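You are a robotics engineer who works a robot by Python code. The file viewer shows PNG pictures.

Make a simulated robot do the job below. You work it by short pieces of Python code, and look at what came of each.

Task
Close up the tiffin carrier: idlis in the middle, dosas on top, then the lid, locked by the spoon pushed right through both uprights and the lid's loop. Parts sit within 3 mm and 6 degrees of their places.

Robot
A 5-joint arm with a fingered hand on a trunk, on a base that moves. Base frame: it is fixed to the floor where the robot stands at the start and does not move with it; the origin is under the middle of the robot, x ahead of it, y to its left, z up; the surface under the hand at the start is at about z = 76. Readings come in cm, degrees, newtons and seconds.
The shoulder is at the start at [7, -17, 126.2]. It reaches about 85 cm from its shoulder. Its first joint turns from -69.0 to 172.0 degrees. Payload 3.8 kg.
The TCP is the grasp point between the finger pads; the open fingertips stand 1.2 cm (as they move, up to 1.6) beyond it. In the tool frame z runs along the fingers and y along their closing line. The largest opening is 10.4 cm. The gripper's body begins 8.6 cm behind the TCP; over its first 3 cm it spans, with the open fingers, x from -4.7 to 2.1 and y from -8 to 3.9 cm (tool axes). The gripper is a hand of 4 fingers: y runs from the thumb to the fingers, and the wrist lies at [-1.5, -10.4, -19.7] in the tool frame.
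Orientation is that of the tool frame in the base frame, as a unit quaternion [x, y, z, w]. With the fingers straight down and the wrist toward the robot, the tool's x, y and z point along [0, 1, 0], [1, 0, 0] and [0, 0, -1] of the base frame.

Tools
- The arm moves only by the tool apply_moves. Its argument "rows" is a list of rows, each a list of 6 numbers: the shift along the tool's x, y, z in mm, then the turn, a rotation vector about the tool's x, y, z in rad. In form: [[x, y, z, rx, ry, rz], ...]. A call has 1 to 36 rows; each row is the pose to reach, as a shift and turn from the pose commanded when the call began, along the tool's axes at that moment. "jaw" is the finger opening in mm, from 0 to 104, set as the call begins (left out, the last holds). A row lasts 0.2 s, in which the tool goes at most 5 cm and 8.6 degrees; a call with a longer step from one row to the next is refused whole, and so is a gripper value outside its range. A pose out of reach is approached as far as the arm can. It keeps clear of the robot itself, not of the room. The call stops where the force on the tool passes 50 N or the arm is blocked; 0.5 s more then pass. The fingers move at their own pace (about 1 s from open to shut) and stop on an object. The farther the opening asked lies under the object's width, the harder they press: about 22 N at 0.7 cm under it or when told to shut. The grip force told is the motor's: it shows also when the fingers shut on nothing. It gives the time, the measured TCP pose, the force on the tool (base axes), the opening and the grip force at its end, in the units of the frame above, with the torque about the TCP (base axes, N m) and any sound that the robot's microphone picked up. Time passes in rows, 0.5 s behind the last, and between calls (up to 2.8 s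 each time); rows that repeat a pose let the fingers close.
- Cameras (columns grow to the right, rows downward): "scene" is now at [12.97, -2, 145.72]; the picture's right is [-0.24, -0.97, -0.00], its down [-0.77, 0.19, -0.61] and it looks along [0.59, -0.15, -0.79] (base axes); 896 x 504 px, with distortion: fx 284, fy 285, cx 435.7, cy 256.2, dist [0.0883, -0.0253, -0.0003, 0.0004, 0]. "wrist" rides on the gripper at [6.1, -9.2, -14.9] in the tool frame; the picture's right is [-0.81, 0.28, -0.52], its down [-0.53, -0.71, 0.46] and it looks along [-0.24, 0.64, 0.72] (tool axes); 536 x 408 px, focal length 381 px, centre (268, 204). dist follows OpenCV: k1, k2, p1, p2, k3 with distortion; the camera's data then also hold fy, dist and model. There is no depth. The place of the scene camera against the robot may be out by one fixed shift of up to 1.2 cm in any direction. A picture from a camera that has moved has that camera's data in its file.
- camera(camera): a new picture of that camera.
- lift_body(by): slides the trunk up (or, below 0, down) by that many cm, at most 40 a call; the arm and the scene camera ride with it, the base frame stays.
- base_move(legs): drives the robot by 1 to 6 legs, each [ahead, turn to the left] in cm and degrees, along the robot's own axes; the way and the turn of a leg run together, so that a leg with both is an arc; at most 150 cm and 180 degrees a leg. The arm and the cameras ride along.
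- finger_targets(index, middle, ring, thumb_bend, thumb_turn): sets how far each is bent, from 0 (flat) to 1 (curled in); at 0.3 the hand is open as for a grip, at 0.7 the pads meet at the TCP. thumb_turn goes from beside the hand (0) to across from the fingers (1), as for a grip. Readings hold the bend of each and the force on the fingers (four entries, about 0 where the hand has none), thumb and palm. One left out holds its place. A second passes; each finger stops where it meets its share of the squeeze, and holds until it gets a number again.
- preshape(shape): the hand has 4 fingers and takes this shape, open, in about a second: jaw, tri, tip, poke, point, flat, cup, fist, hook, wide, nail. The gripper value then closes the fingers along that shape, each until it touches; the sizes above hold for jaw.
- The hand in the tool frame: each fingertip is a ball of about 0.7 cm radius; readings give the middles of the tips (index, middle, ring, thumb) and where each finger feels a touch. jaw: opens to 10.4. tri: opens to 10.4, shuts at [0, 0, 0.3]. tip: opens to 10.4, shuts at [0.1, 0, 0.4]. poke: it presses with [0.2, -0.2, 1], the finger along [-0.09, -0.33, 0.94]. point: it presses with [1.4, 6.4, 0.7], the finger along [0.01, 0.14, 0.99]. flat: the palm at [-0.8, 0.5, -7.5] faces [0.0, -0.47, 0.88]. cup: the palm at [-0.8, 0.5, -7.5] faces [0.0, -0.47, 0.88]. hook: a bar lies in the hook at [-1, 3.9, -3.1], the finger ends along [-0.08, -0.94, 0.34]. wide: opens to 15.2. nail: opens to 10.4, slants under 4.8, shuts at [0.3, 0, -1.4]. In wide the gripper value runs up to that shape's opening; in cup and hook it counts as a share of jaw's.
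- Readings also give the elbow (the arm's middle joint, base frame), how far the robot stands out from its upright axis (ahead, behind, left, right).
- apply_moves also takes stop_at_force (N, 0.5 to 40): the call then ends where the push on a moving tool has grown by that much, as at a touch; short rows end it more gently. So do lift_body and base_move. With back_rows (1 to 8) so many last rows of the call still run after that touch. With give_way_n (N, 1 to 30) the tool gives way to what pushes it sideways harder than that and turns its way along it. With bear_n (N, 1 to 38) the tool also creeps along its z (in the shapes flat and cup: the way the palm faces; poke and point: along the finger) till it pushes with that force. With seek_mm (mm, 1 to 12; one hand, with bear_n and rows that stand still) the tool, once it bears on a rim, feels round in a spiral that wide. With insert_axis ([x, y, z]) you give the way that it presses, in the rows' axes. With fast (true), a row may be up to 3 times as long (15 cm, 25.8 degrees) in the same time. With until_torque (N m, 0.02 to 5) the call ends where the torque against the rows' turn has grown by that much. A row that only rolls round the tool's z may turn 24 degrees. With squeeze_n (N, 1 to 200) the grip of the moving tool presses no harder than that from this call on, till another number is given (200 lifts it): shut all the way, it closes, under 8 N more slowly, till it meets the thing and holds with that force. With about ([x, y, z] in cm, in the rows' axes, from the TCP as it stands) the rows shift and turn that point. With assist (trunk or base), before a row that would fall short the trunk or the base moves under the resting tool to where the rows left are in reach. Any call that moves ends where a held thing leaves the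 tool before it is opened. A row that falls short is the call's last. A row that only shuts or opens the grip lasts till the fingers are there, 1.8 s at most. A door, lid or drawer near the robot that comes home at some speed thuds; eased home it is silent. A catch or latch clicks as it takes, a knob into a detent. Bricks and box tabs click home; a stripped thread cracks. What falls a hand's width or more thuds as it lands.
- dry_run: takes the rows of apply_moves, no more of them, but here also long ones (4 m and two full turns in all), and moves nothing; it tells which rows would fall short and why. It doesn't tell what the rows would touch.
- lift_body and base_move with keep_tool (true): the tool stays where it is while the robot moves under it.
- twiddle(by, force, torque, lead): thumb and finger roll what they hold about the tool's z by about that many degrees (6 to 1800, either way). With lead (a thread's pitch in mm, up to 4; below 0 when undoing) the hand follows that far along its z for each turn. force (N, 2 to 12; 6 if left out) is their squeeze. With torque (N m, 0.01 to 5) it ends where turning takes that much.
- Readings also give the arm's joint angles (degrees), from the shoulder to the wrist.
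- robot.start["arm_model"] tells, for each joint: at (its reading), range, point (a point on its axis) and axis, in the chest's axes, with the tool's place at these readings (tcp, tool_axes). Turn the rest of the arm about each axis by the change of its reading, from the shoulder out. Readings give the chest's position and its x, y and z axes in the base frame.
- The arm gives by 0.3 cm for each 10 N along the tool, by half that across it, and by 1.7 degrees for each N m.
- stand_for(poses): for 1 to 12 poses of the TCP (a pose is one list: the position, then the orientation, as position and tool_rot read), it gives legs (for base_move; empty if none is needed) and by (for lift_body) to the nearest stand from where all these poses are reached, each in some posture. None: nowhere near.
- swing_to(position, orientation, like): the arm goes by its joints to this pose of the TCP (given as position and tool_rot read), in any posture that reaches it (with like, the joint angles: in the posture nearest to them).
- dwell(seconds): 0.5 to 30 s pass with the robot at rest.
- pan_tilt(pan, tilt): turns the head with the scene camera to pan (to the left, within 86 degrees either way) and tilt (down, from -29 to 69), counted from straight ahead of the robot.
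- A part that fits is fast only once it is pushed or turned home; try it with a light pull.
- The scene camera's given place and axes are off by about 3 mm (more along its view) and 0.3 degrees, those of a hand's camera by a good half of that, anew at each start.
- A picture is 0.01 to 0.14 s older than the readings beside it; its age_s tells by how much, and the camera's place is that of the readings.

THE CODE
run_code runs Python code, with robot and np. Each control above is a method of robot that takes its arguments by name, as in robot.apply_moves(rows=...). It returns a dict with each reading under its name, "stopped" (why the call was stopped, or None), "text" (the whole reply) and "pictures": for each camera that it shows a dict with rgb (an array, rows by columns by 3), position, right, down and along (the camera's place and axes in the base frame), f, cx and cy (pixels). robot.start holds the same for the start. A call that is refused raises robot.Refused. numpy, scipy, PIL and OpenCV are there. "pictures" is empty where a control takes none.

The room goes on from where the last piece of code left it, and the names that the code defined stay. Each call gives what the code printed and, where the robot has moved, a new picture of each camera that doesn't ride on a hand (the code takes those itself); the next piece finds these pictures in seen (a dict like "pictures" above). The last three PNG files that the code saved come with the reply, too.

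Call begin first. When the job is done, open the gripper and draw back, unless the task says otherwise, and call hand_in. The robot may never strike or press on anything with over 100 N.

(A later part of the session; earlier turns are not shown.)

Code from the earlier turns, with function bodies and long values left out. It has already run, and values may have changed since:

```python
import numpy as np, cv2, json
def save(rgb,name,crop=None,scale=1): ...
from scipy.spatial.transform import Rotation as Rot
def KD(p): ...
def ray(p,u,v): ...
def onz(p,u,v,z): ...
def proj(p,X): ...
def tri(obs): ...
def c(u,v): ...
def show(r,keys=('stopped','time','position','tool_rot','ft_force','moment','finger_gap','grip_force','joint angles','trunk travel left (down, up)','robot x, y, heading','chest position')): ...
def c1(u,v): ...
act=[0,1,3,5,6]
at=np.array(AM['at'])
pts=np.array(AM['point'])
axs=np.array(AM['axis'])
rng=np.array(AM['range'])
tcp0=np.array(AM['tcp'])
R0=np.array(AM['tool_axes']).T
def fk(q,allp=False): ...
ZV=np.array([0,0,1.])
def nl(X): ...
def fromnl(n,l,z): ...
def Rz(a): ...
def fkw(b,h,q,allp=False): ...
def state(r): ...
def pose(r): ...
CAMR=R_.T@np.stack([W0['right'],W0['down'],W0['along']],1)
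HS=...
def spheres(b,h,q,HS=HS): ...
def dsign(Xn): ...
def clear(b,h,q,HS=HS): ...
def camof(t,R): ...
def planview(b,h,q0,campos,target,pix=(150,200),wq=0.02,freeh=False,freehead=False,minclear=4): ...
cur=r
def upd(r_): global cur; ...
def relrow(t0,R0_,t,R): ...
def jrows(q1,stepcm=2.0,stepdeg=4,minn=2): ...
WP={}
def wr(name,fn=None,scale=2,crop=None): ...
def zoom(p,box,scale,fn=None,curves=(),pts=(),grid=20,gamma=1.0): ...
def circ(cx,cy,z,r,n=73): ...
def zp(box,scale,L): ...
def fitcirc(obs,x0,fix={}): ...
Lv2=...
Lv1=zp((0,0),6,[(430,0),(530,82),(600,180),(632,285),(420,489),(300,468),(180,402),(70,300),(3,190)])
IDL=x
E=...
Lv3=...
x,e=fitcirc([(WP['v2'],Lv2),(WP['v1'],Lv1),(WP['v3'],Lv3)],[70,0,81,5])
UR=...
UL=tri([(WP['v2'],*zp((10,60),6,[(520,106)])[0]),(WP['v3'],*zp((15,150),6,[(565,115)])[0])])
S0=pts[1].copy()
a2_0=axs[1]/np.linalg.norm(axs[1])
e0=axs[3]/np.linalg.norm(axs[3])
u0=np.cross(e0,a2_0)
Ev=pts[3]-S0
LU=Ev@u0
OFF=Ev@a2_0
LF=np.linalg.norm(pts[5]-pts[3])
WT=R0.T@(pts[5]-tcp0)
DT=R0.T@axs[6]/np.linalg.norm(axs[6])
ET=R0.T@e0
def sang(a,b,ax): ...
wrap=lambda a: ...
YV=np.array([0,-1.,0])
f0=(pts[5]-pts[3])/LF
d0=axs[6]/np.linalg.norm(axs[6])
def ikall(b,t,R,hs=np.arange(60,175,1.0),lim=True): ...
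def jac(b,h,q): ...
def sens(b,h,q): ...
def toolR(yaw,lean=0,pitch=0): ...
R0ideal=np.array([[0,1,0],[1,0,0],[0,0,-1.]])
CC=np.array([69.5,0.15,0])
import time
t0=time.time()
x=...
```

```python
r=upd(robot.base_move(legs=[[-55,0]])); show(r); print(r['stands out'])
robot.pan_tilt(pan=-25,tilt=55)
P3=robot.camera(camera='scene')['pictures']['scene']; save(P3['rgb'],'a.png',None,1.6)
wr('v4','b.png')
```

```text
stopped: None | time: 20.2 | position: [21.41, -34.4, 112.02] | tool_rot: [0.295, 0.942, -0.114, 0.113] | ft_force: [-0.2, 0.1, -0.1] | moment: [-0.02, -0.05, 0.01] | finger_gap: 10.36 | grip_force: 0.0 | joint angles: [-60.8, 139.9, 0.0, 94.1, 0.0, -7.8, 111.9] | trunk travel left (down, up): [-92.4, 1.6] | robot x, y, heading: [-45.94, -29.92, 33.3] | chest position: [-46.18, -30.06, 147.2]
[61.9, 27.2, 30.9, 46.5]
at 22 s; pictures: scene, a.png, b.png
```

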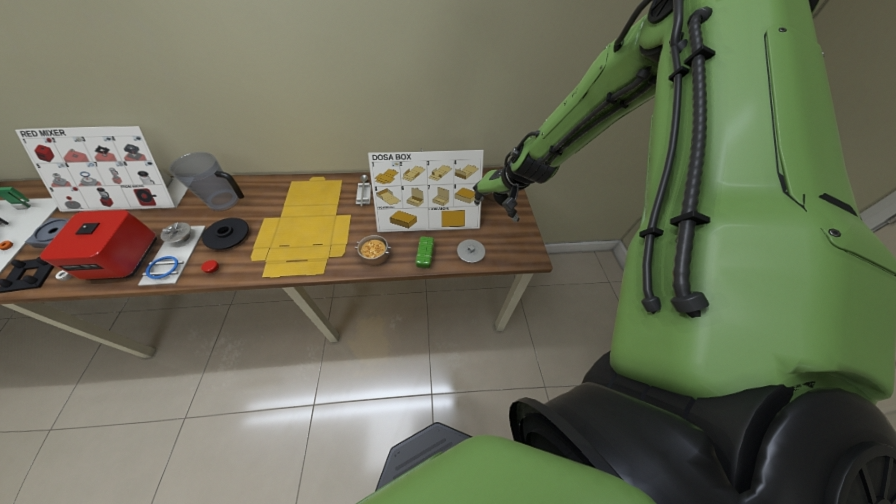

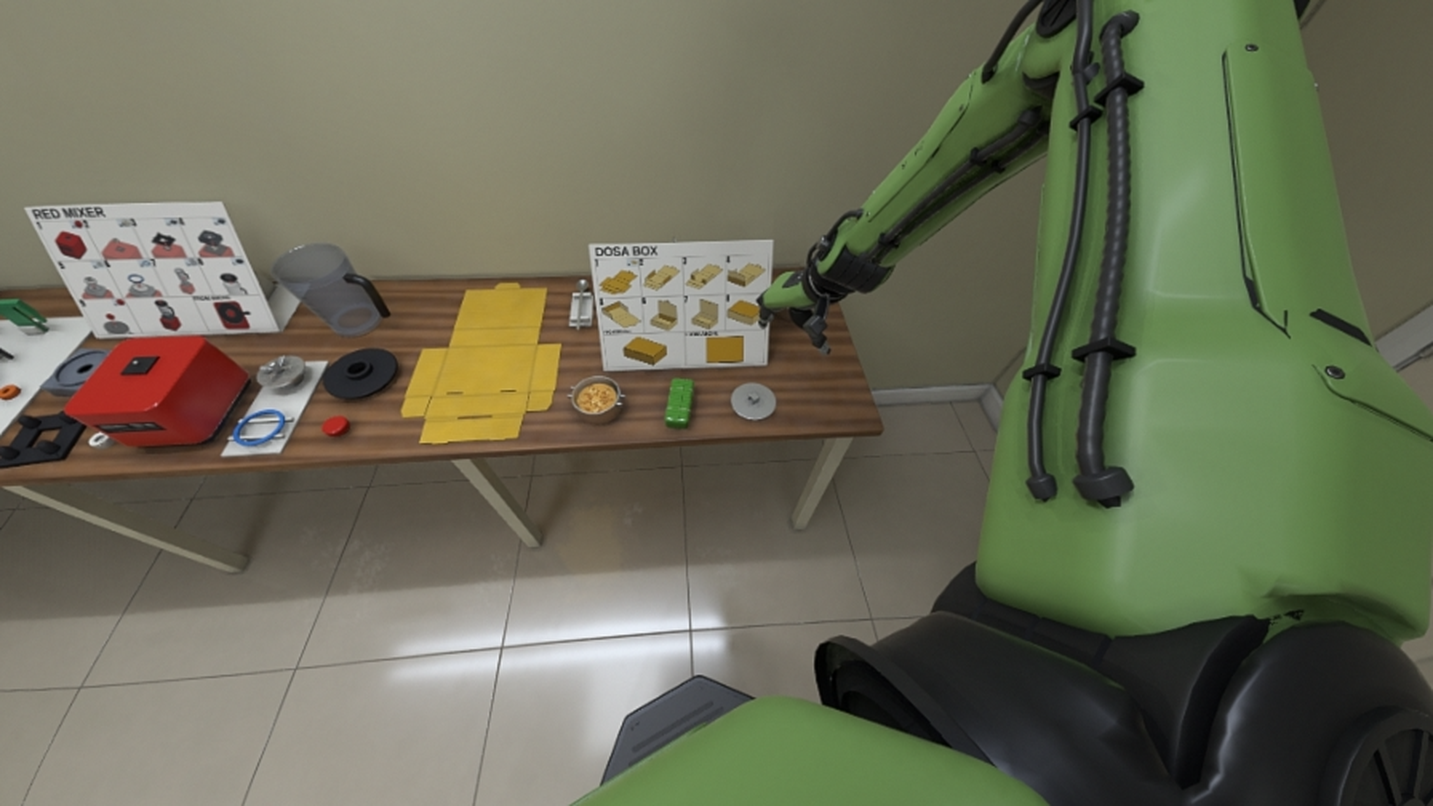

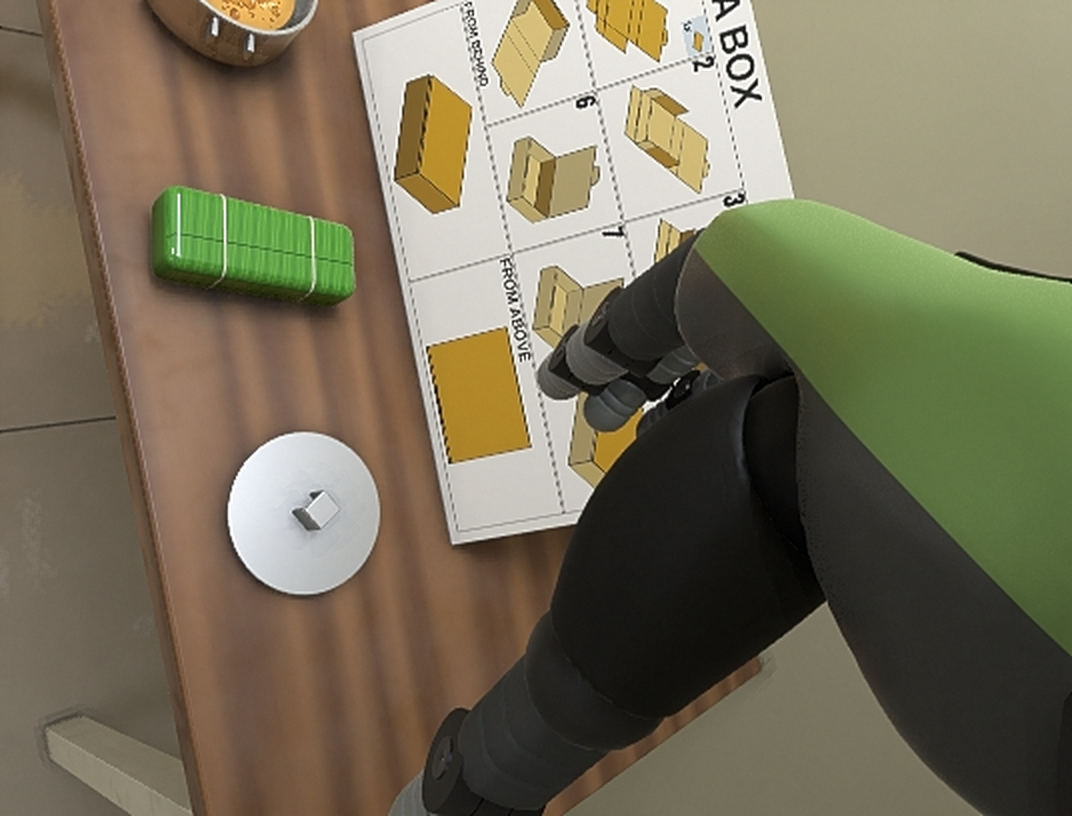

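```python
for nme,(u,v) in [('legR foot',(797,530)),('legM foot',(535,547)),('legL',(240,572))]: print(nme,nl(onz(P3,u/1.6,v/1.6,0)))
print('legR wrist',nl(onz(WP['v4'],45/2,722/2,0)),nl(onz(WP['v4'],52/2,758/2,0)),nl(onz(WP['v4'],80/2,712/2,0)))
print('edge',[nl(onz(WP['v4'],u/2,v/2,76)) for u,v in [(58,0),(205,815)]])
b,h,q=state(cur)
def torob(X,b): return Rz(b[2]).T@(np.array(X)-np.r_[b[:2],0])
for z in (15,25,35): print(z,[torob(onz(P3,u/1.6,v/1.6,z),b) for u,v in [(698,676),(625,716),(602,785),(752,697)]])
tgt=np.r_[b[:2],45]
for cp in [(38,-35,115),(35,-45,115),(45,-20,115)]:
    cpw=Rz(b[2])@np.array(cp)+np.r_[b[:2],0]
    st,cost=planview(b,h,q,cpw,tgt,pix=(140,200))
    print(st,cost,torob(fkw(*st)[0],b),clear(*st))
```

```text
legR foot [ 22.153 -59.319   0.   ]
legM foot [20.215 37.293  0.   ]
legL [ 17.825 134.316   0.   ]
legR wrist [ 22.483 -58.078   0.   ] [ 22.602 -62.968   0.   ] [ 26.637 -58.324   0.   ]
edge [array([17.123, -1.858, 76.   ]), array([ 17.395, -52.548,  76.   ])]
15 [array([25.305, -9.675, 15.   ]), array([25.592, 11.993, 15.   ]), array([15.043, 21.714, 15.   ]), array([ 14.67, -21.17,  15.  ])]
25 [array([24.447, -9.259, 25.   ]), array([24.716, 10.977, 25.   ]), array([14.864, 20.056, 25.   ]), array([ 14.516, -19.994,  25.   ])]
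35 [array([23.59 , -8.842, 35.   ]), array([23.84 ,  9.962, 35.   ]), array([14.685, 18.399, 35.   ]), array([ 14.361, -18.818,  35.   ])]
(array([-46.18, -30.06,  33.3 ]), 147.2, array([-63.   , 144.   , 112.128,  38.034,  -6.824])) 47.44468396216202 [ 32.954 -22.927 110.494] {'sign': np.float64(54.486848711675066), 'wall': np.float64(74.77965419959182), 'table': np.float64(33.0151808587601)}
(array([-46.18, -30.06,  33.3 ]), 147.2, array([-63.   , 139.397, 102.576,  47.213,   8.352])) 67.99941193065675 [ 35.358 -27.086 110.937] {'sign': np.float64(51.49603700982745), 'wall': np.float64(70.75271633800597), 'table': np.float64(33.404118545278564)}
(array([-46.18, -30.06,  33.3 ]), 147.2, array([-63.   , 144.   , 106.455,  28.209, 119.367])) 212.67450476233293 [ 34.009 -25.365 110.999] {'sign': np.float64(51.88320048276263), 'wall': np.float64(72.06075507679836), 'table': np.float64(29.88290242943085)}
at 22 s; pictures: none, as the robot has not moved
```

```python
def gojoint(q1,stepcm=2.5,stepdeg=5,check=True,**kw):
    rows,cl=jrows(np.array(q1,float),stepcm,stepdeg)
    if len(rows)>35:
        b,h,q=state(cur); gojoint((q+np.array(q1))/2,stepcm,stepdeg,check,**kw); return gojoint(q1,stepcm,stepdeg,check,**kw)
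    if check:
        assert cl['sign']>1.5 and cl['wall']>1 and cl['table']>0,cl
        d=robot.dry_run(rows=rows)
        assert 'every row is in reach' in d['text'],d['text']
    r=upd(robot.apply_moves(rows=rows+[rows[-1]],**kw)); show(r); return r
qv=q.copy()
gojoint([-60,135,100,45,0]); wr('self','a.png')
```

```text
stopped: None | time: 26.9 | position: [2.81, -32.89, 111.54] | tool_rot: [-0.641, 0.744, 0.092, 0.163] | ft_force: [-0.1, 0.7, 0.3] | moment: [0.02, -0.02, -0.01] | finger_gap: 10.36 | grip_force: 0.0 | joint angles: [-59.8, 134.7, 0.0, 100.3, 0.0, 44.7, -0.2] | trunk travel left (down, up): [-92.4, 1.6] | robot x, y, heading: [-45.94, -29.92, 33.3] | chest position: [-46.15, -29.98, 147.06]
at 27 s; pictures: scene, a.png
```

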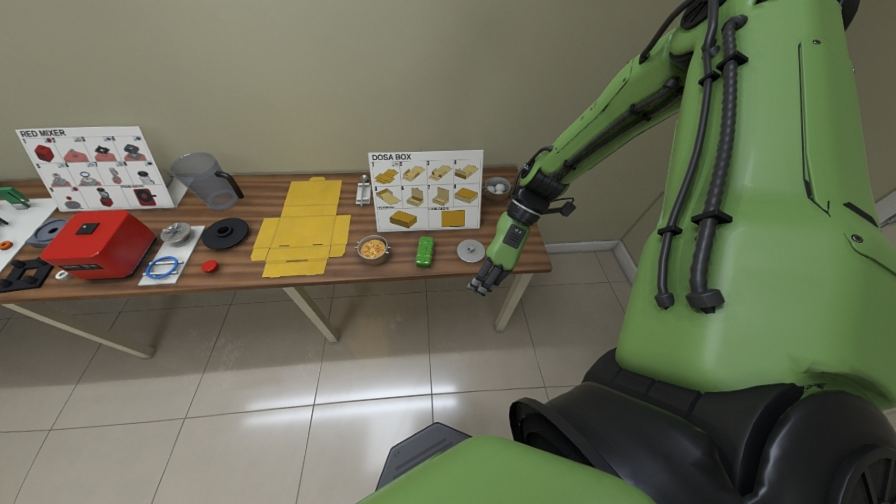

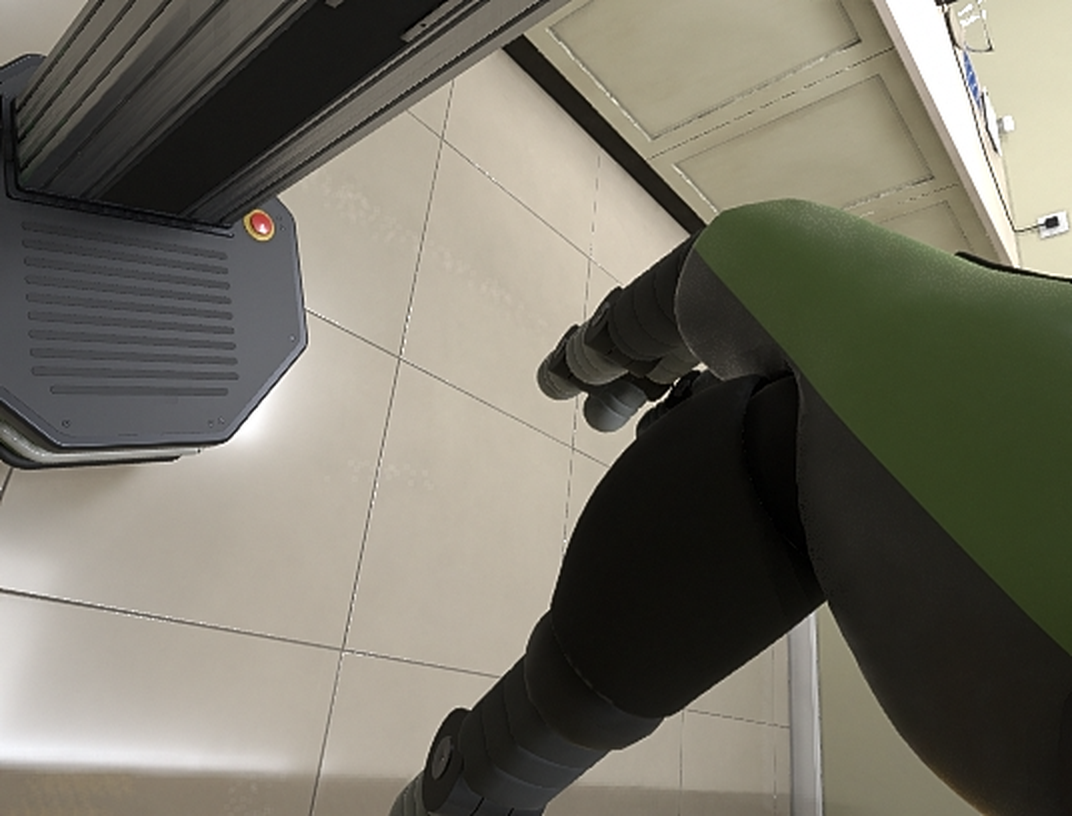

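```python
b,h,q=state(cur)
print('h?',[ (z,torob(onz(WP['self'],228/2,442/2,z),b),torob(onz(P3,625/1.6,716/1.6,z),b)) for z in (15,20,25,30)])
X,e=tri([(WP['self'],228/2,442/2),(P3,625/1.6,716/1.6)]);print(torob(X,b),e); zb=X[2]
for nme,(u,v) in [('FL',(228,442)),('FR',(55,447)),('L1',(306,345)),('L2',(295,222)),('colFR',(20,190)),('colFL',(232,226)),('colRR',(14,100)),('rear',(35,55))]: print(nme,torob(onz(WP['self'],u/2,v/2,zb),b))
for z in (40,60,76,90): print(z,torob(onz(WP['self'],570/2,0,z),b),torob(onz(WP['self'],400/2,113/2,z),b))
gojoint([-60,135,100,52,40]); wr('self2','a.png')
```

```text
h? [(15, array([23.364, 15.517, 15.   ]), array([25.523, 11.942, 15.   ])), (20, array([24.036, 12.83 , 20.   ]), array([25.085, 11.435, 20.   ])), (25, array([24.708, 10.142, 25.   ]), array([24.647, 10.927, 25.   ])), (30, array([25.38 ,  7.455, 30.   ]), array([24.209, 10.419, 30.   ]))]
[24.641 11.006 23.536] [0.1496227336636757, 0.14962273366367954]
FL [24.511 10.929 23.536]
FR [ 24.249 -10.47   23.536]
L1 [ 9.79  25.217 23.536]
L2 [-10.364  25.731  23.536]
colFR [ -7.202 -12.21   23.536]
colFL [-7.679 14.857 23.536]
colRR [-18.802 -12.174  23.536]
rear [-25.721  -9.511  23.536]
40 [-67.896  90.71   40.   ] [-24.524  35.913  40.   ]
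60 [-42.642  58.823  60.   ] [-9.614 17.095 60.   ]
76 [-22.438  33.314  76.   ] [ 2.315  2.041 76.   ]
90 [-4.76  10.994 90.   ] [ 12.753 -11.131  90.   ]
stopped: None | time: 29.3 | position: [-1.23, -35.02, 113.12] | tool_rot: [-0.438, 0.895, 0.027, -0.079] | ft_force: [-0.9, -0.8, 0.3] | moment: [0.01, 0.02, 0.01] | finger_gap: 10.36 | grip_force: 0.0 | joint angles: [-60.1, 135.1, 0.0, 99.8, 0.0, 52.3, 40.1] | trunk travel left (down, up): [-92.4, 1.6] | robot x, y, heading: [-45.94, -29.92, 33.3] | chest position: [-46.15, -29.97, 147.06]
at 29 s; pictures: scene, a.png
```

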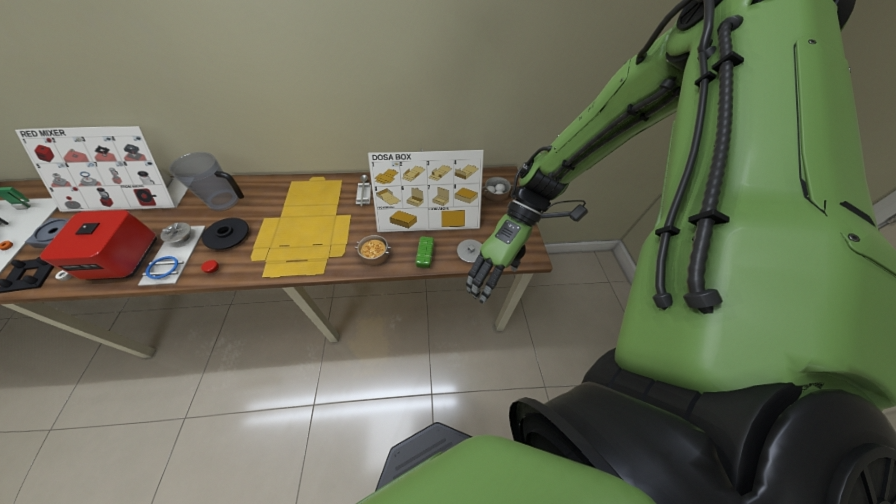

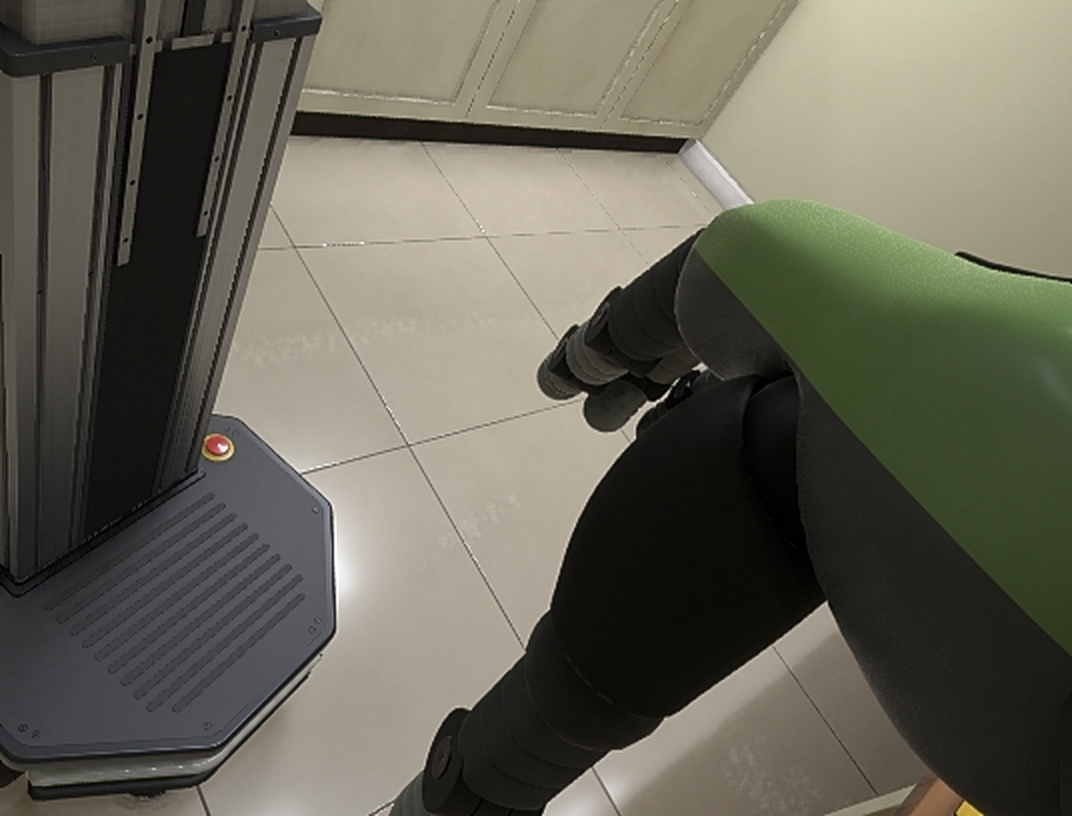

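```python
LEGS=np.array([[24.3,-60.5],[22.5,37.3]])
def baseclear(b):
    B=Rz(b[2]);o=np.r_[b[:2],0]
    col=max(nl(o+B@np.array([x,y,0]))[0] for x in(-6.5,-21) for y in(-15,15))
    on=nl(o)[:2]
    leg=min(np.linalg.norm(on-L) for L in LEGS)-31.5-3
    return min(17.3-col,leg)
def jm(q): return np.minimum(q-rng[act,0],rng[act,1]-q).min()
def scan(t,R,ns,ls,hs,hr=(108,134),key=None,top=8,minb=2,HS=HS,pr=True):
    best=[]
    for bn in ns:
      for bl in ls:
        for be in hs:
            b=np.r_[fromnl(bn,bl,0)[:2],be]
            bc=baseclear(b)
            if bc<minb: continue
            for h,q in ikall(b,t,R,np.arange(hr[0],hr[1]+.1,1.)):
                cl=clear(b,h,q,HS);sh,sj=sens(b,h,q)
                best.append(dict(sign=round(cl['sign'],1),wall=round(cl['wall'],1),bc=round(bc,1),n=bn,l=bl,hd=be,h=round(h,1),q=q.round(0),sh=sh.round(1),sj=round(sj,1),jm=round(jm(q),0)))
    best.sort(key=key or (lambda x:-(min(x['sign'],5)+min(x['jm'],12)/3-np.abs(x['sh']).sum()*.5-x['sj']*.2)))
    if pr:
        print(len(best))
        for x in best[:top]: print('   ',' '.join(f"{k}={v}" for k,v in x.items()))
    return best
for yaw,lean in [(65,0),(65,6)]:
    print(yaw,lean); scan(CC+[0,0,85],toolR(yaw,lean),(-8,-4,0,4,8,12,16),np.arange(-50,15,5),np.arange(-10,111,10))
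    print('pick'); scan(np.r_[IDL[:2],80.3],toolR(yaw+3,lean),(-20,-15,-10,-5,0,5,10),np.arange(-85,-15,5),np.arange(-30,111,10),hr=(105,140))
```

```text
65 0
172
    sign=2.7 wall=1.5 bc=3.7 n=4 l=-20 hd=70 h=127.9 q=[-53.  96.  93.  -6. 100.] sh=[-0.3 -0.7  1.  -0.  -0.  -0. ] sj=2.0 jm=13.0
    sign=2.7 wall=1.5 bc=2.2 n=8 l=-10 hd=60 h=129.0 q=[-53.  92.  98.  -5.  88.] sh=[-0.3 -0.7  1.   0.  -0.1 -0. ] sj=1.8 jm=13.0
    sign=2.7 wall=1.5 bc=2.2 n=8 l=-15 hd=60 h=125.8 q=[-53. 101. 103. -10.  97.] sh=[-0.2 -0.7  1.  -0.1  0.  -0. ] sj=2.2 jm=13.0
    sign=2.7 wall=1.5 bc=3.7 n=4 l=-15 hd=70 h=130.8 q=[-53.  87.  88.  -1.  91.] sh=[-0.4 -0.6  1.   0.1 -0.1 -0. ] sj=1.9 jm=13.0
    sign=2.7 wall=1.5 bc=2.2 n=8 l=0 hd=60 h=133.8 q=[-54.  80.  83.  10.  76.] sh=[-0.6 -0.4  1.   0.1 -0.2 -0.1] sj=1.5 jm=12.0
    sign=2.7 wall=1.5 bc=2.2 n=8 l=-20 hd=60 h=122.4 q=[-52. 112. 107. -14. 108.] sh=[-0.2 -0.7  1.  -0.2  0.  -0. ] sj=2.3 jm=14.0
    sign=2.7 wall=1.5 bc=6.2 n=4 l=-5 hd=60 h=129.3 q=[-53.  90.  85.   8.  86.] sh=[-0.6 -0.5  1.   0.  -0.1 -0.1] sj=1.8 jm=13.0
    sign=2.7 wall=1.5 bc=3.7 n=4 l=-25 hd=70 h=124.8 q=[-54. 105.  96.  -9. 110.] sh=[-0.2 -0.7  1.  -0.2  0.  -0.1] sj=2.1 jm=12.0
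pick
228
    sign=12.1 wall=11.1 bc=4.5 n=0 l=-30 hd=70 h=135.3 q=[-52.  60.  55.  34.  62.] sh=[-0.8  0.   1.   0.  -0.4 -0.2] sj=1.8 jm=14.0
    sign=12.1 wall=11.1 bc=4.3 n=-5 l=-35 hd=60 h=127.1 q=[-54.  82.  72.  23.  76.] sh=[-0.8 -0.3  1.  -0.  -0.3 -0.1] sj=1.6 jm=12.0
    sign=12.1 wall=11.1 bc=4.3 n=-5 l=-35 hd=70 h=131.8 q=[-53.  69.  59.  30.  70.] sh=[-0.8 -0.1  1.   0.  -0.4 -0.2] sj=1.6 jm=13.0
    sign=12.1 wall=11.1 bc=7.8 n=-5 l=-30 hd=60 h=127.3 q=[-54.  79.  63.  32.  73.] sh=[-0.9 -0.1  1.  -0.  -0.3 -0.2] sj=1.6 jm=12.0
    sign=12.1 wall=11.2 bc=4.5 n=0 l=-30 hd=40 h=120.0 q=[-53. 102.  88.  18.  80.] sh=[-0.8 -0.4  1.  -0.1 -0.2 -0.1] sj=1.7 jm=13.0
    sign=12.1 wall=11.1 bc=4.3 n=-5 l=-35 hd=50 h=121.2 q=[-53.  97.  81.  20.  83.] sh=[-0.8 -0.4  1.  -0.1 -0.2 -0.1] sj=1.8 jm=13.0
    sign=12.1 wall=11.1 bc=7.8 n=-5 l=-30 hd=50 h=122.1 q=[-54.  93.  73.  27.  79.] sh=[-0.9 -0.3  1.  -0.1 -0.2 -0.1] sj=1.8 jm=12.0
    sign=12.1 wall=11.2 bc=10.4 n=5 l=-20 hd=30 h=119.2 q=[-54. 104.  85.  27.  73.] sh=[-0.9 -0.3  1.  -0.2 -0.2 -0.1] sj=1.6 jm=12.0
65 6
165
    sign=3.6 wall=1.3 bc=2.2 n=8 l=-10 hd=60 h=128.6 q=[-53.  92.  94.   4.  92.] sh=[-0.4 -0.6  1.  -0.  -0.1 -0.1] sj=1.8 jm=13.0
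    sign=3.6 wall=1.3 bc=2.2 n=8 l=0 hd=60 h=132.7 q=[-54.  82.  80.  18.  81.] sh=[-0.6 -0.4  1.   0.  -0.2 -0.1] sj=1.6 jm=12.0
    sign=3.6 wall=1.3 bc=2.2 n=8 l=-15 hd=60 h=125.6 q=[-52. 100.  99.  -1. 100.] sh=[-0.3 -0.7  1.  -0.1 -0.1 -0. ] sj=1.9 jm=14.0
    sign=3.6 wall=1.3 bc=2.2 n=8 l=-5 hd=60 h=131.0 q=[-54.  86.  87.  11.  86.] sh=[-0.5 -0.5  1.   0.  -0.2 -0.1] sj=1.7 jm=12.0
    sign=3.6 wall=1.3 bc=3.7 n=4 l=-20 hd=70 h=127.4 q=[-52.  95.  89.   3. 102.] sh=[-0.4 -0.7  1.  -0.  -0.1 -0.1] sj=2.0 jm=14.0
    sign=3.6 wall=1.3 bc=3.7 n=4 l=-25 hd=70 h=124.3 q=[-52. 103.  92.  -1. 111.] sh=[-0.3 -0.7  1.  -0.1 -0.1 -0.1] sj=2.1 jm=14.0
    sign=3.6 wall=1.3 bc=3.7 n=4 l=-15 hd=70 h=130.2 q=[-53.  87.  84.   8.  95.] sh=[-0.5 -0.6  1.   0.  -0.2 -0.1] sj=1.9 jm=13.0
    sign=3.6 wall=1.3 bc=3.7 n=4 l=-10 hd=70 h=132.4 q=[-53.  81.  78.  14.  89.] sh=[-0.6 -0.5  1.   0.1 -0.2 -0.1] sj=1.8 jm=13.0
pick
199
    sign=13.0 wall=10.9 bc=4.3 n=-5 l=-35 hd=70 h=129.7 q=[-54.  71.  56.  38.  76.] sh=[-0.9 -0.1  1.  -0.  -0.4 -0.2] sj=1.7 jm=12.0
    sign=13.0 wall=10.9 bc=2.7 n=-10 l=-75 hd=90 h=122.5 q=[-54.  91.  71.  10. 112.] sh=[-0.6 -0.7  1.   0.  -0.2 -0.1] sj=2.2 jm=12.0
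    sign=13.0 wall=10.9 bc=4.5 n=0 l=-30 hd=40 h=118.5 q=[-53. 104.  84.  27.  85.] sh=[-0.9 -0.4  1.  -0.2 -0.2 -0.1] sj=1.8 jm=13.0
    sign=13.0 wall=10.9 bc=3.1 n=-10 l=-45 hd=80 h=128.9 q=[-52.  71.  51.  36.  84.] sh=[-1.  -0.2  1.   0.  -0.4 -0.2] sj=1.9 jm=14.0
    sign=13.0 wall=10.9 bc=3.1 n=-10 l=-45 hd=70 h=124.6 q=[-53.  84.  64.  30.  89.] sh=[-0.9 -0.4  1.  -0.  -0.3 -0.2] sj=2.0 jm=13.0
    sign=13.0 wall=10.9 bc=5.5 n=-10 l=-40 hd=70 h=125.1 q=[-53.  80.  56.  37.  85.] sh=[-1.  -0.2  1.  -0.  -0.4 -0.2] sj=2.0 jm=13.0
    sign=13.0 wall=10.9 bc=8.5 n=0 l=-25 hd=40 h=119.2 q=[-54. 100.  76.  35.  81.] sh=[-1.  -0.2  1.  -0.2 -0.3 -0.2] sj=1.8 jm=12.0
    sign=13.0 wall=10.9 bc=5.9 n=5 l=-25 hd=30 h=116.7 q=[-52. 110.  89.  28.  82.] sh=[-1.  -0.4  1.  -0.2 -0.2 -0.1] sj=1.8 jm=14.0
at 29 s; pictures: none, as the robot has not moved
```

```python
def iknear(b,t,R,qn,hr=(95,152),hn=None):
    S=ikall(b,t,R,np.arange(hr[0],hr[1],.5))
    if not S: return None
    return min(S,key=lambda x:np.abs(x[1]-qn).sum())
bp=np.r_[fromnl(3,-18,0)[:2],27]
for lean in (0,3):
    hh,qq=iknear(bp,np.r_[IDL[:2],80.3],toolR(68,lean),[-53,100,85,25,75]);print(hh,qq,clear(bp,hh,qq),clear(bp,147,qq),baseclear(bp))
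    for hd in (55,60,65):
        b2=np.r_[bp[:2],hd];h2,q2=iknear(b2,CC+[0,0,85],toolR(65,lean),[-53,100,85,25,75]);print('  ',hd,h2,q2,clear(b2,h2,q2),baseclear(b2))
hh,qq=iknear(bp,np.r_[IDL[:2],80.3],toolR(68,3),[-53,100,85,25,75])
gojoint(qq)
def planbase(bt,back=False):
    b,h,q=state(cur);d=np.array(bt[:2])-b[:2];D=np.linalg.norm(d);a=np.degrees(np.arctan2(d[1],d[0]))
    if back: a+=180;D=-D
    return [[0,float(wrap(a-b[2]))],[float(D),0],[0,float(wrap(bt[2]-a))]]
def simlegs(legs,extra=None):
    b,h,q=state(cur);b=b.copy();m={}
    for D,A in legs:
        n=int(max(abs(D),abs(A))/1)+1
        for i in range(n):
            b[2]+=A/n/2;b[:2]+=D/n*np.array([np.cos(np.radians(b[2])),np.sin(np.radians(b[2]))]);b[2]+=A/n/2
            cl=clear(b,h,q,HS if extra is None else np.r_[HS,extra]);cl['base']=baseclear(b)
            for k,v in cl.items(): m[k]=round(min(m.get(k,99),float(v)),1)
    return b,m
legs=planbase(bp);print(legs,simlegs(legs))
```

```text
114.69655696283866 [-51.191 110.376  80.723  34.202  77.512] {'sign': np.float64(12.13086538835305), 'wall': np.float64(11.151154779619471), 'table': np.float64(3.1070026020366783)} {'sign': np.float64(12.571270805986009), 'wall': np.float64(11.151154779619471), 'table': np.float64(35.410445639198024)} 13.038826237087513
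   55 117.65158769590984 [-49.769 121.257  97.861  -0.824 113.444] {'sign': np.float64(2.652196127450434), 'wall': np.float64(1.5283923748219024), 'table': np.float64(7.805093142886085)} 8.475773487609194
   60 121.71859813153425 [-51.912 111.709  95.92   -2.669 107.755] {'sign': np.float64(2.6526169676627562), 'wall': np.float64(1.526928621599265), 'table': np.float64(7.806797284620506)} 7.166624581932769
   65 125.27160330181172 [-53.006 102.318  93.14   -3.125 102.33 ] {'sign': np.float64(2.653181552733625), 'wall': np.float64(1.5254560168693245), 'table': np.float64(7.808116615066041)} 5.911764970437671
113.61665180697288 [-51.183 111.441  78.353  38.926  80.277] {'sign': np.float64(12.54631123481084), 'wall': np.float64(11.022661569342969), 'table': np.float64(3.1073637617642618)} {'sign': np.float64(13.383493620003192), 'wall': np.float64(11.022661569342969), 'table': np.float64(36.49071195479138)} 13.038826237087513
   55 117.0284669005964 [-48.794 120.277  96.172   3.554 114.402] {'sign': np.float64(3.0759904005741774), 'wall': np.float64(1.4042967952399124), 'table': np.float64(7.806111840618641)} 8.475773487609194
   60 121.317521026478 [-51.176 110.857  94.107   1.687 108.765] {'sign': np.float64(3.0766342922428773), 'wall': np.float64(1.4027469941464232), 'table': np.float64(7.807334674498819)} 7.166624581932769
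   65 124.99805451440211 [-52.472 101.678  91.19    1.271 103.507] {'sign': np.float64(3.077248996577695), 'wall': np.float64(1.401299901653158), 'table': np.float64(7.808472231356504)} 5.911764970437671
stopped: None | time: 33.0 | position: [17.21, -45.73, 113.71] | tool_rot: [0.137, 0.99, 0.002, -0.026] | ft_force: [0.8, 0.2, -0.4] | moment: [-0.01, 0.01, 0.02] | finger_gap: 10.36 | grip_force: 0.1 | joint angles: [-51.2, 111.6, 0.0, 78.4, 0.0, 38.8, 80.3] | trunk travel left (down, up): [-92.4, 1.6] | robot x, y, heading: [-45.94, -29.92, 33.3] | chest position: [-46.14, -29.93, 147.08]
[[0, -19.580451581325576], [53.96968664154278, 0], [0, 13.280451581325593]] (array([  6.29, -17.13,  27.  ]), {'sign': 13.5, 'wall': 11.0, 'table': 36.6, 'base': 13.0})
at 33 s; pictures: scene
```

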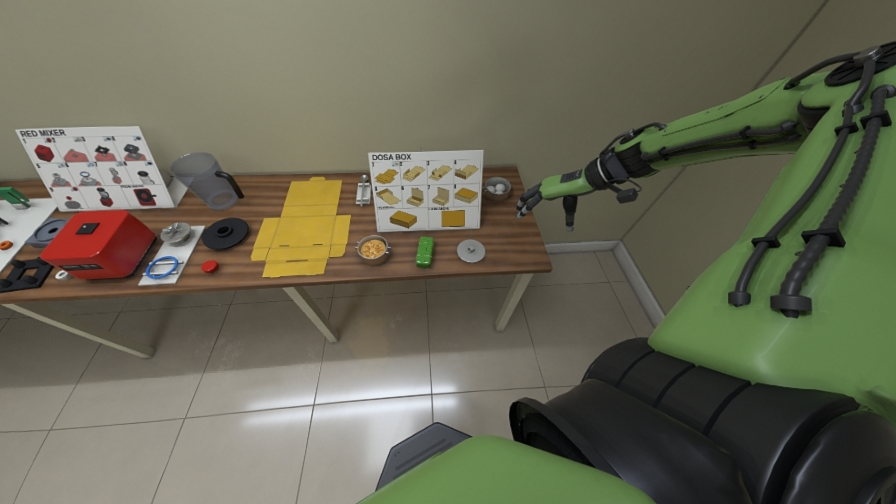

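```python
r=upd(robot.base_move(legs=legs)); show(r); print(nl(r['chest position']))
r=upd(robot.preshape(shape='wide')); show(r); print(r['fingertips'],r['bend'])
for j in (130,110):
    r=upd(robot.apply_moves(rows=[[0]*6]*4,jaw=j)); print(j,r['finger_gap'],r['fingertips'],r['bend'])
r=upd(robot.apply_moves(rows=[[0]*6]*4,jaw=135))
wr('p0','a.png')
```

```text
stopped: None | time: 38.5 | position: [68.15, -38.81, 113.8] | tool_rot: [0.187, 0.982, 0.004, -0.025] | ft_force: [0.0, -0.2, 0.0] | moment: [-0.01, 0.04, 0.03] | finger_gap: 10.36 | grip_force: 0.1 | joint angles: [-51.2, 111.6, 0.0, 78.5, 0.0, 38.7, 80.3] | trunk travel left (down, up): [-92.4, 1.6] | robot x, y, heading: [6.61, -16.54, 27.4] | chest position: [6.84, -16.85, 147.21]
[  3.593 -17.827 147.21 ]
stopped: None | time: 39.4 | position: [68.17, -38.86, 113.77] | tool_rot: [0.187, 0.982, 0.004, -0.025] | ft_force: [-0.2, -0.3, -0.2] | moment: [0.0, 0.0, 0.01] | finger_gap: 14.96 | grip_force: 0.0 | joint angles: [-51.2, 111.6, 0.0, 78.5, 0.0, 38.7, 80.2] | trunk travel left (down, up): [-92.4, 1.6] | robot x, y, heading: [6.61, -16.54, 27.4] | chest position: [6.87, -16.9, 147.21]
[[0.62, 8.17, -1.27], [-1.09, 8.19, -1.23], [-2.81, 8.24, -1.53], [0.08, -8.17, -1.52]] [0.15, 0.17, 0.14, 0.0, 1.0]
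130 12.99 [[0.57, 7.13, -0.55], [-1.08, 7.3, -0.4], [-2.76, 7.29, -0.81], [-0.01, -7.18, -0.65]] [0.23, 0.23, 0.21, 0.0, 1.0]
110 10.92 [[0.62, 6.2, 0.2], [-1.16, 6.19, 0.23], [-2.76, 6.25, -0.19], [-0.04, -6.23, -0.02]] [0.29, 0.28, 0.28, 0.38, 0.97]
at 44 s; pictures: scene, a.png
```

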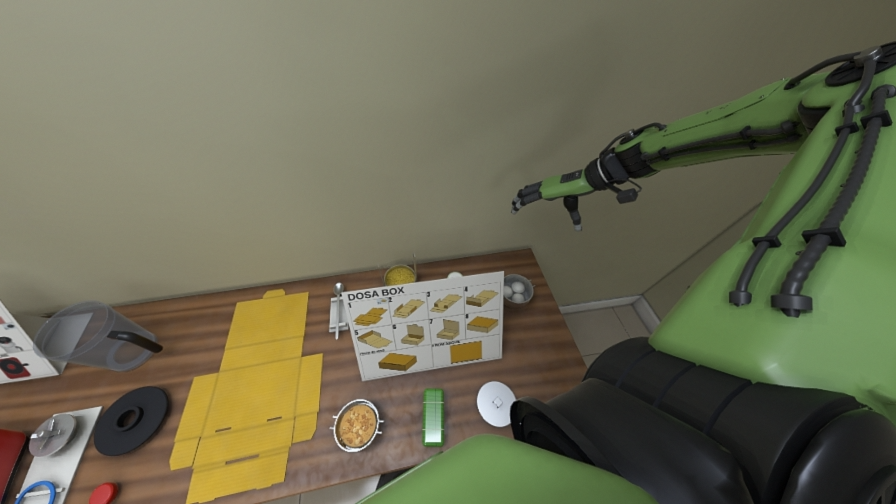

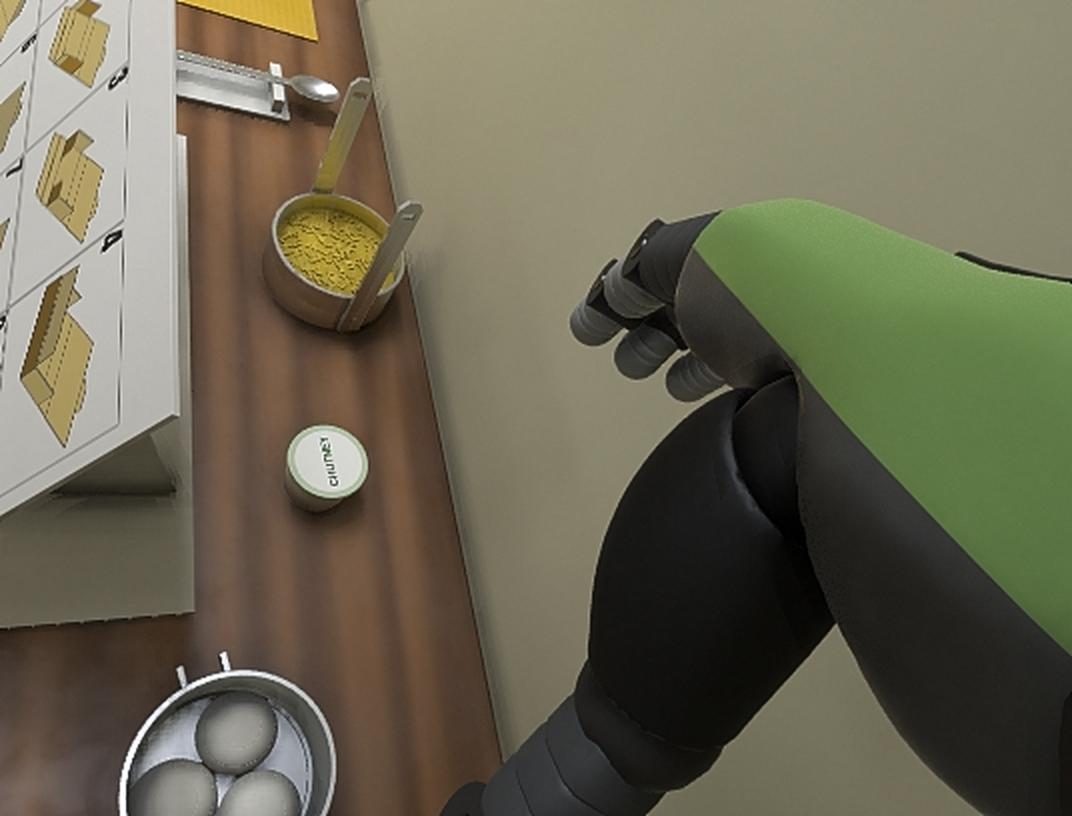

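```python
def carrier_curves(cx,cy,ang,zr=81.3,zt=93.1,ri=5.65,th_=0.3,w=0.9):
    a=np.array([np.cos(np.radians(ang)),np.sin(np.radians(ang)),0]);m=np.array([a[1],-a[0],0]);C=np.array([cx,cy,0])
    out=[circ(cx,cy,zr,5.5)]
    for sgn in(1,-1):
        out.append(np.array([C+sgn*(ri+th_/2)*a+k*w*m+z*ZV for k,z in[(-1,76.3),(-1,zt),(1,zt),(1,76.3)]]))
    return out
zoom(WP['p0'],(120,25,230,175),7,'a.png',curves=carrier_curves(69.5,0.15,111.7))
zoom(WP['p0'],(160,30,220,120),12,'b.png')
zoom(WP['p0'],(50,315,180,408),7,'c.png',curves=[circ(*IDL)],pts=[e[0] for e in E])
print([nl(onz(WP['p0'],u/2,v/2,76.3)) for u,v in [(194,610),(187,135),(0,628)]])
print([nl(onz(WP['p0'],u/2,v/2,76)) for u,v in [(358,0),(420,330),(503,760)]])
```

```text
[array([ 57.533, -41.144,  76.3  ]), array([57.613,  1.134, 76.3  ]), array([ 47.348, -41.289,  76.3  ])]
[array([76.385, 29.617, 76.   ]), array([ 76.925, -16.96 ,  76.   ]), array([ 77.52 , -53.528,  76.   ])]
at 44 s; pictures: a.png, b.png, c.png
```

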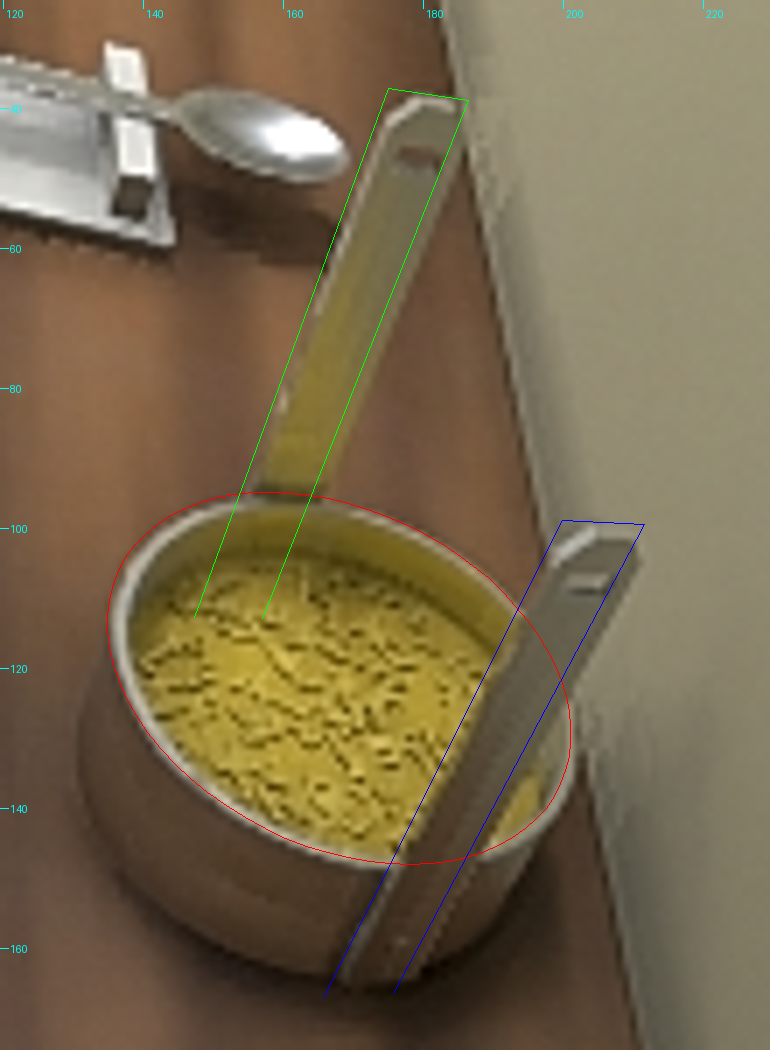

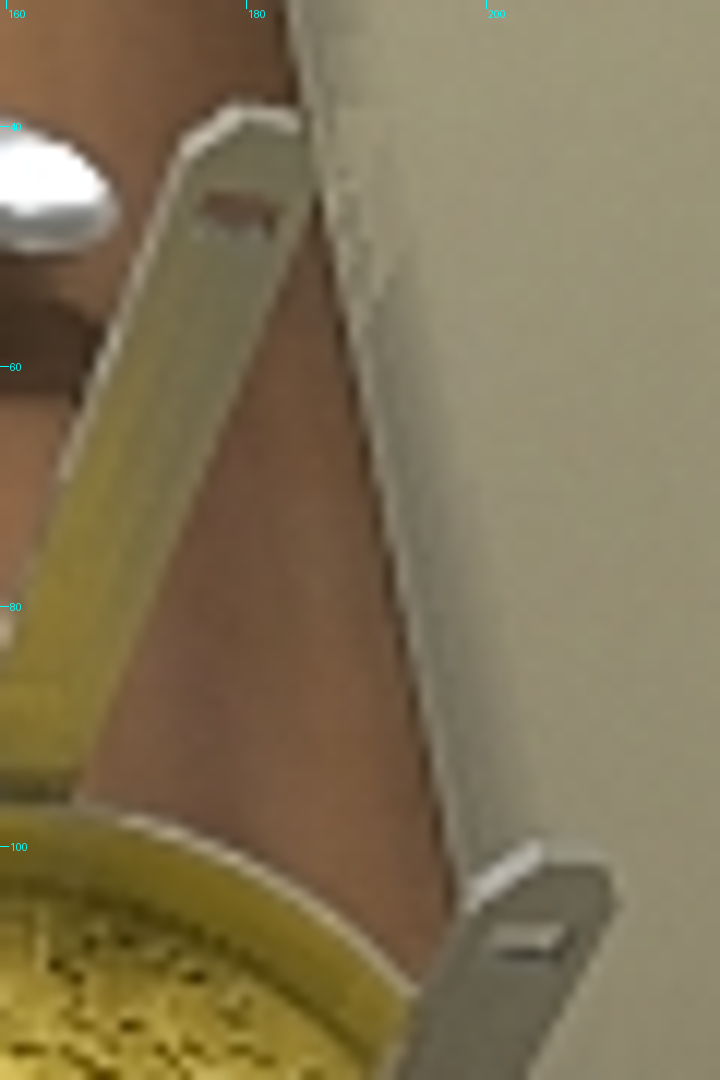

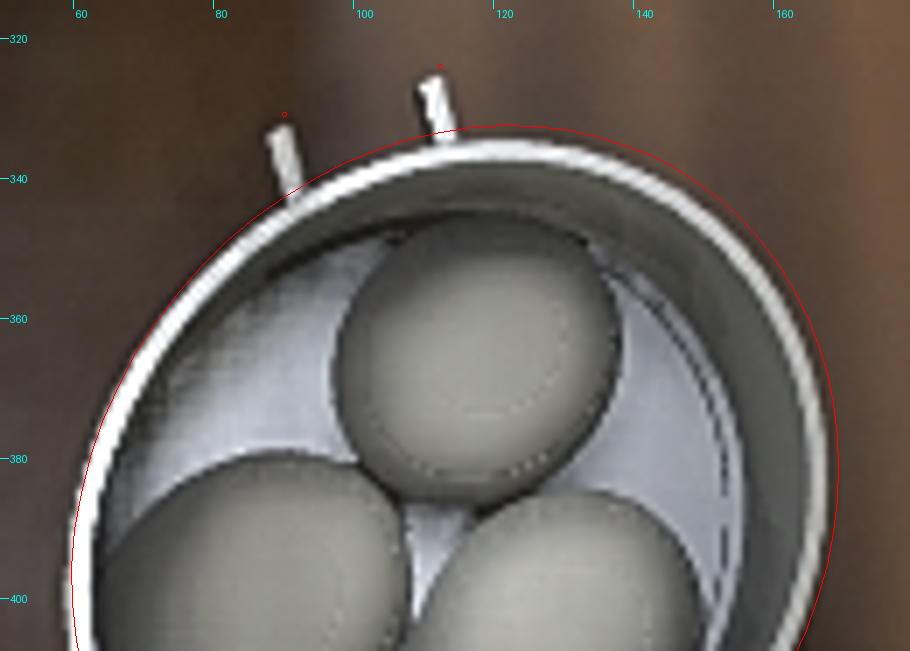

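```python
def err(t,R,r=None):
    t0,R0_=pose(r or cur); return np.r_[t-t0,np.degrees(Rot.from_matrix(R@R0_.T).as_rotvec())]
def lrows(t,R,stepcm=1.5,stepdeg=3):
    t0,R0_=pose(cur);rv=Rot.from_matrix(R0_.T@R).as_rotvec();d=R0_.T@(t-t0)
    n=max(1,int(np.ceil(max(np.linalg.norm(d)/stepcm,np.degrees(np.linalg.norm(rv))/stepdeg))))
    return [list(np.r_[d*10,rv]*f) for f in np.arange(1,n+1)/n]
def golin(t,R,stepcm=1.5,stepdeg=3,hold=2,quiet=False,**kw):
    rows=lrows(t,R,stepcm,stepdeg)
    r=upd(robot.apply_moves(rows=rows+[rows[-1]]*hold,**kw))
    if not quiet: show(r); print('  err',err(t,R))
    return r
def lift(by,**kw):
    r=upd(robot.lift_body(by=float(by),**kw)); show(r); return r
def above(t,R):
    b,h,q=state(cur); hh,qq=iknear(b,t,R,q); print('ik',hh,qq,clear(b,hh,qq)); gojoint(qq); return hh
Rg=toolR(67.8,2); tg=np.array([67.35,-39.7,79.8])+0.4*Rg[:,0]*[1,1,0]
hh=above(tg,Rg)
lift(tg[2]+7-cur['position'][2])
print(err(tg+[0,0,7],Rg))
golin(tg+[0,0,7],Rg)
wr('p1'); zoom(WP['p1'],(0,0,536,408),2,'a.png',curves=[circ(67.35,-39.7,81.06,5.5)],grid=50)
robot.pan_tilt(pan=-40,tilt=42)
```

```text
ik 115.11439763449405 [-52.132 109.104  80.492  35.324  77.666] {'sign': np.float64(12.19830205202301), 'wall': np.float64(11.454386570796185), 'table': np.float64(2.6074798606632754)}
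stopped: None | time: 44.9 | position: [66.75, -39.49, 111.75] | tool_rot: [0.191, 0.981, 0.005, -0.019] | ft_force: [0.2, -0.5, -0.3] | moment: [-0.01, -0.01, 0.03] | finger_gap: 13.57 | grip_force: 0.0 | joint angles: [-52.1, 109.0, 0.0, 80.5, 0.0, 35.5, 77.4] | trunk travel left (down, up): [-92.4, 1.6] | robot x, y, heading: [6.61, -16.54, 27.4] | chest position: [6.84, -16.88, 147.19]
stopped: None | time: 48.0 | position: [67.08, -39.48, 86.69] | tool_rot: [0.191, 0.981, 0.003, -0.017] | ft_force: [-1.0, 0.2, 0.5] | moment: [0.02, 0.01, -0.01] | finger_gap: 13.57 | grip_force: 0.0 | joint angles: [-52.1, 109.2, 0.0, 80.5, 0.0, 35.4, 77.6] | trunk travel left (down, up): [-67.4, 26.6] | robot x, y, heading: [6.61, -16.54, 27.4] | chest position: [6.94, -16.86, 122.19]
[-0.1   -0.069  0.11   0.04   0.007 -0.165]
stopped: None | time: 49.0 | position: [67.02, -39.7, 86.96] | tool_rot: [0.191, 0.981, 0.003, -0.017] | ft_force: [-0.6, -0.8, -0.4] | moment: [0.01, 0.03, 0.0] | finger_gap: 13.57 | grip_force: 0.1 | joint angles: [-52.2, 109.1, 0.0, 80.4, 0.0, 35.4, 77.5] | trunk travel left (down, up): [-67.4, 26.6] | robot x, y, heading: [6.61, -16.54, 27.4] | chest position: [6.85, -16.93, 122.18]
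  err [-0.04   0.151 -0.16   0.04   0.007 -0.165]
at 50 s; pictures: scene, a.png
```

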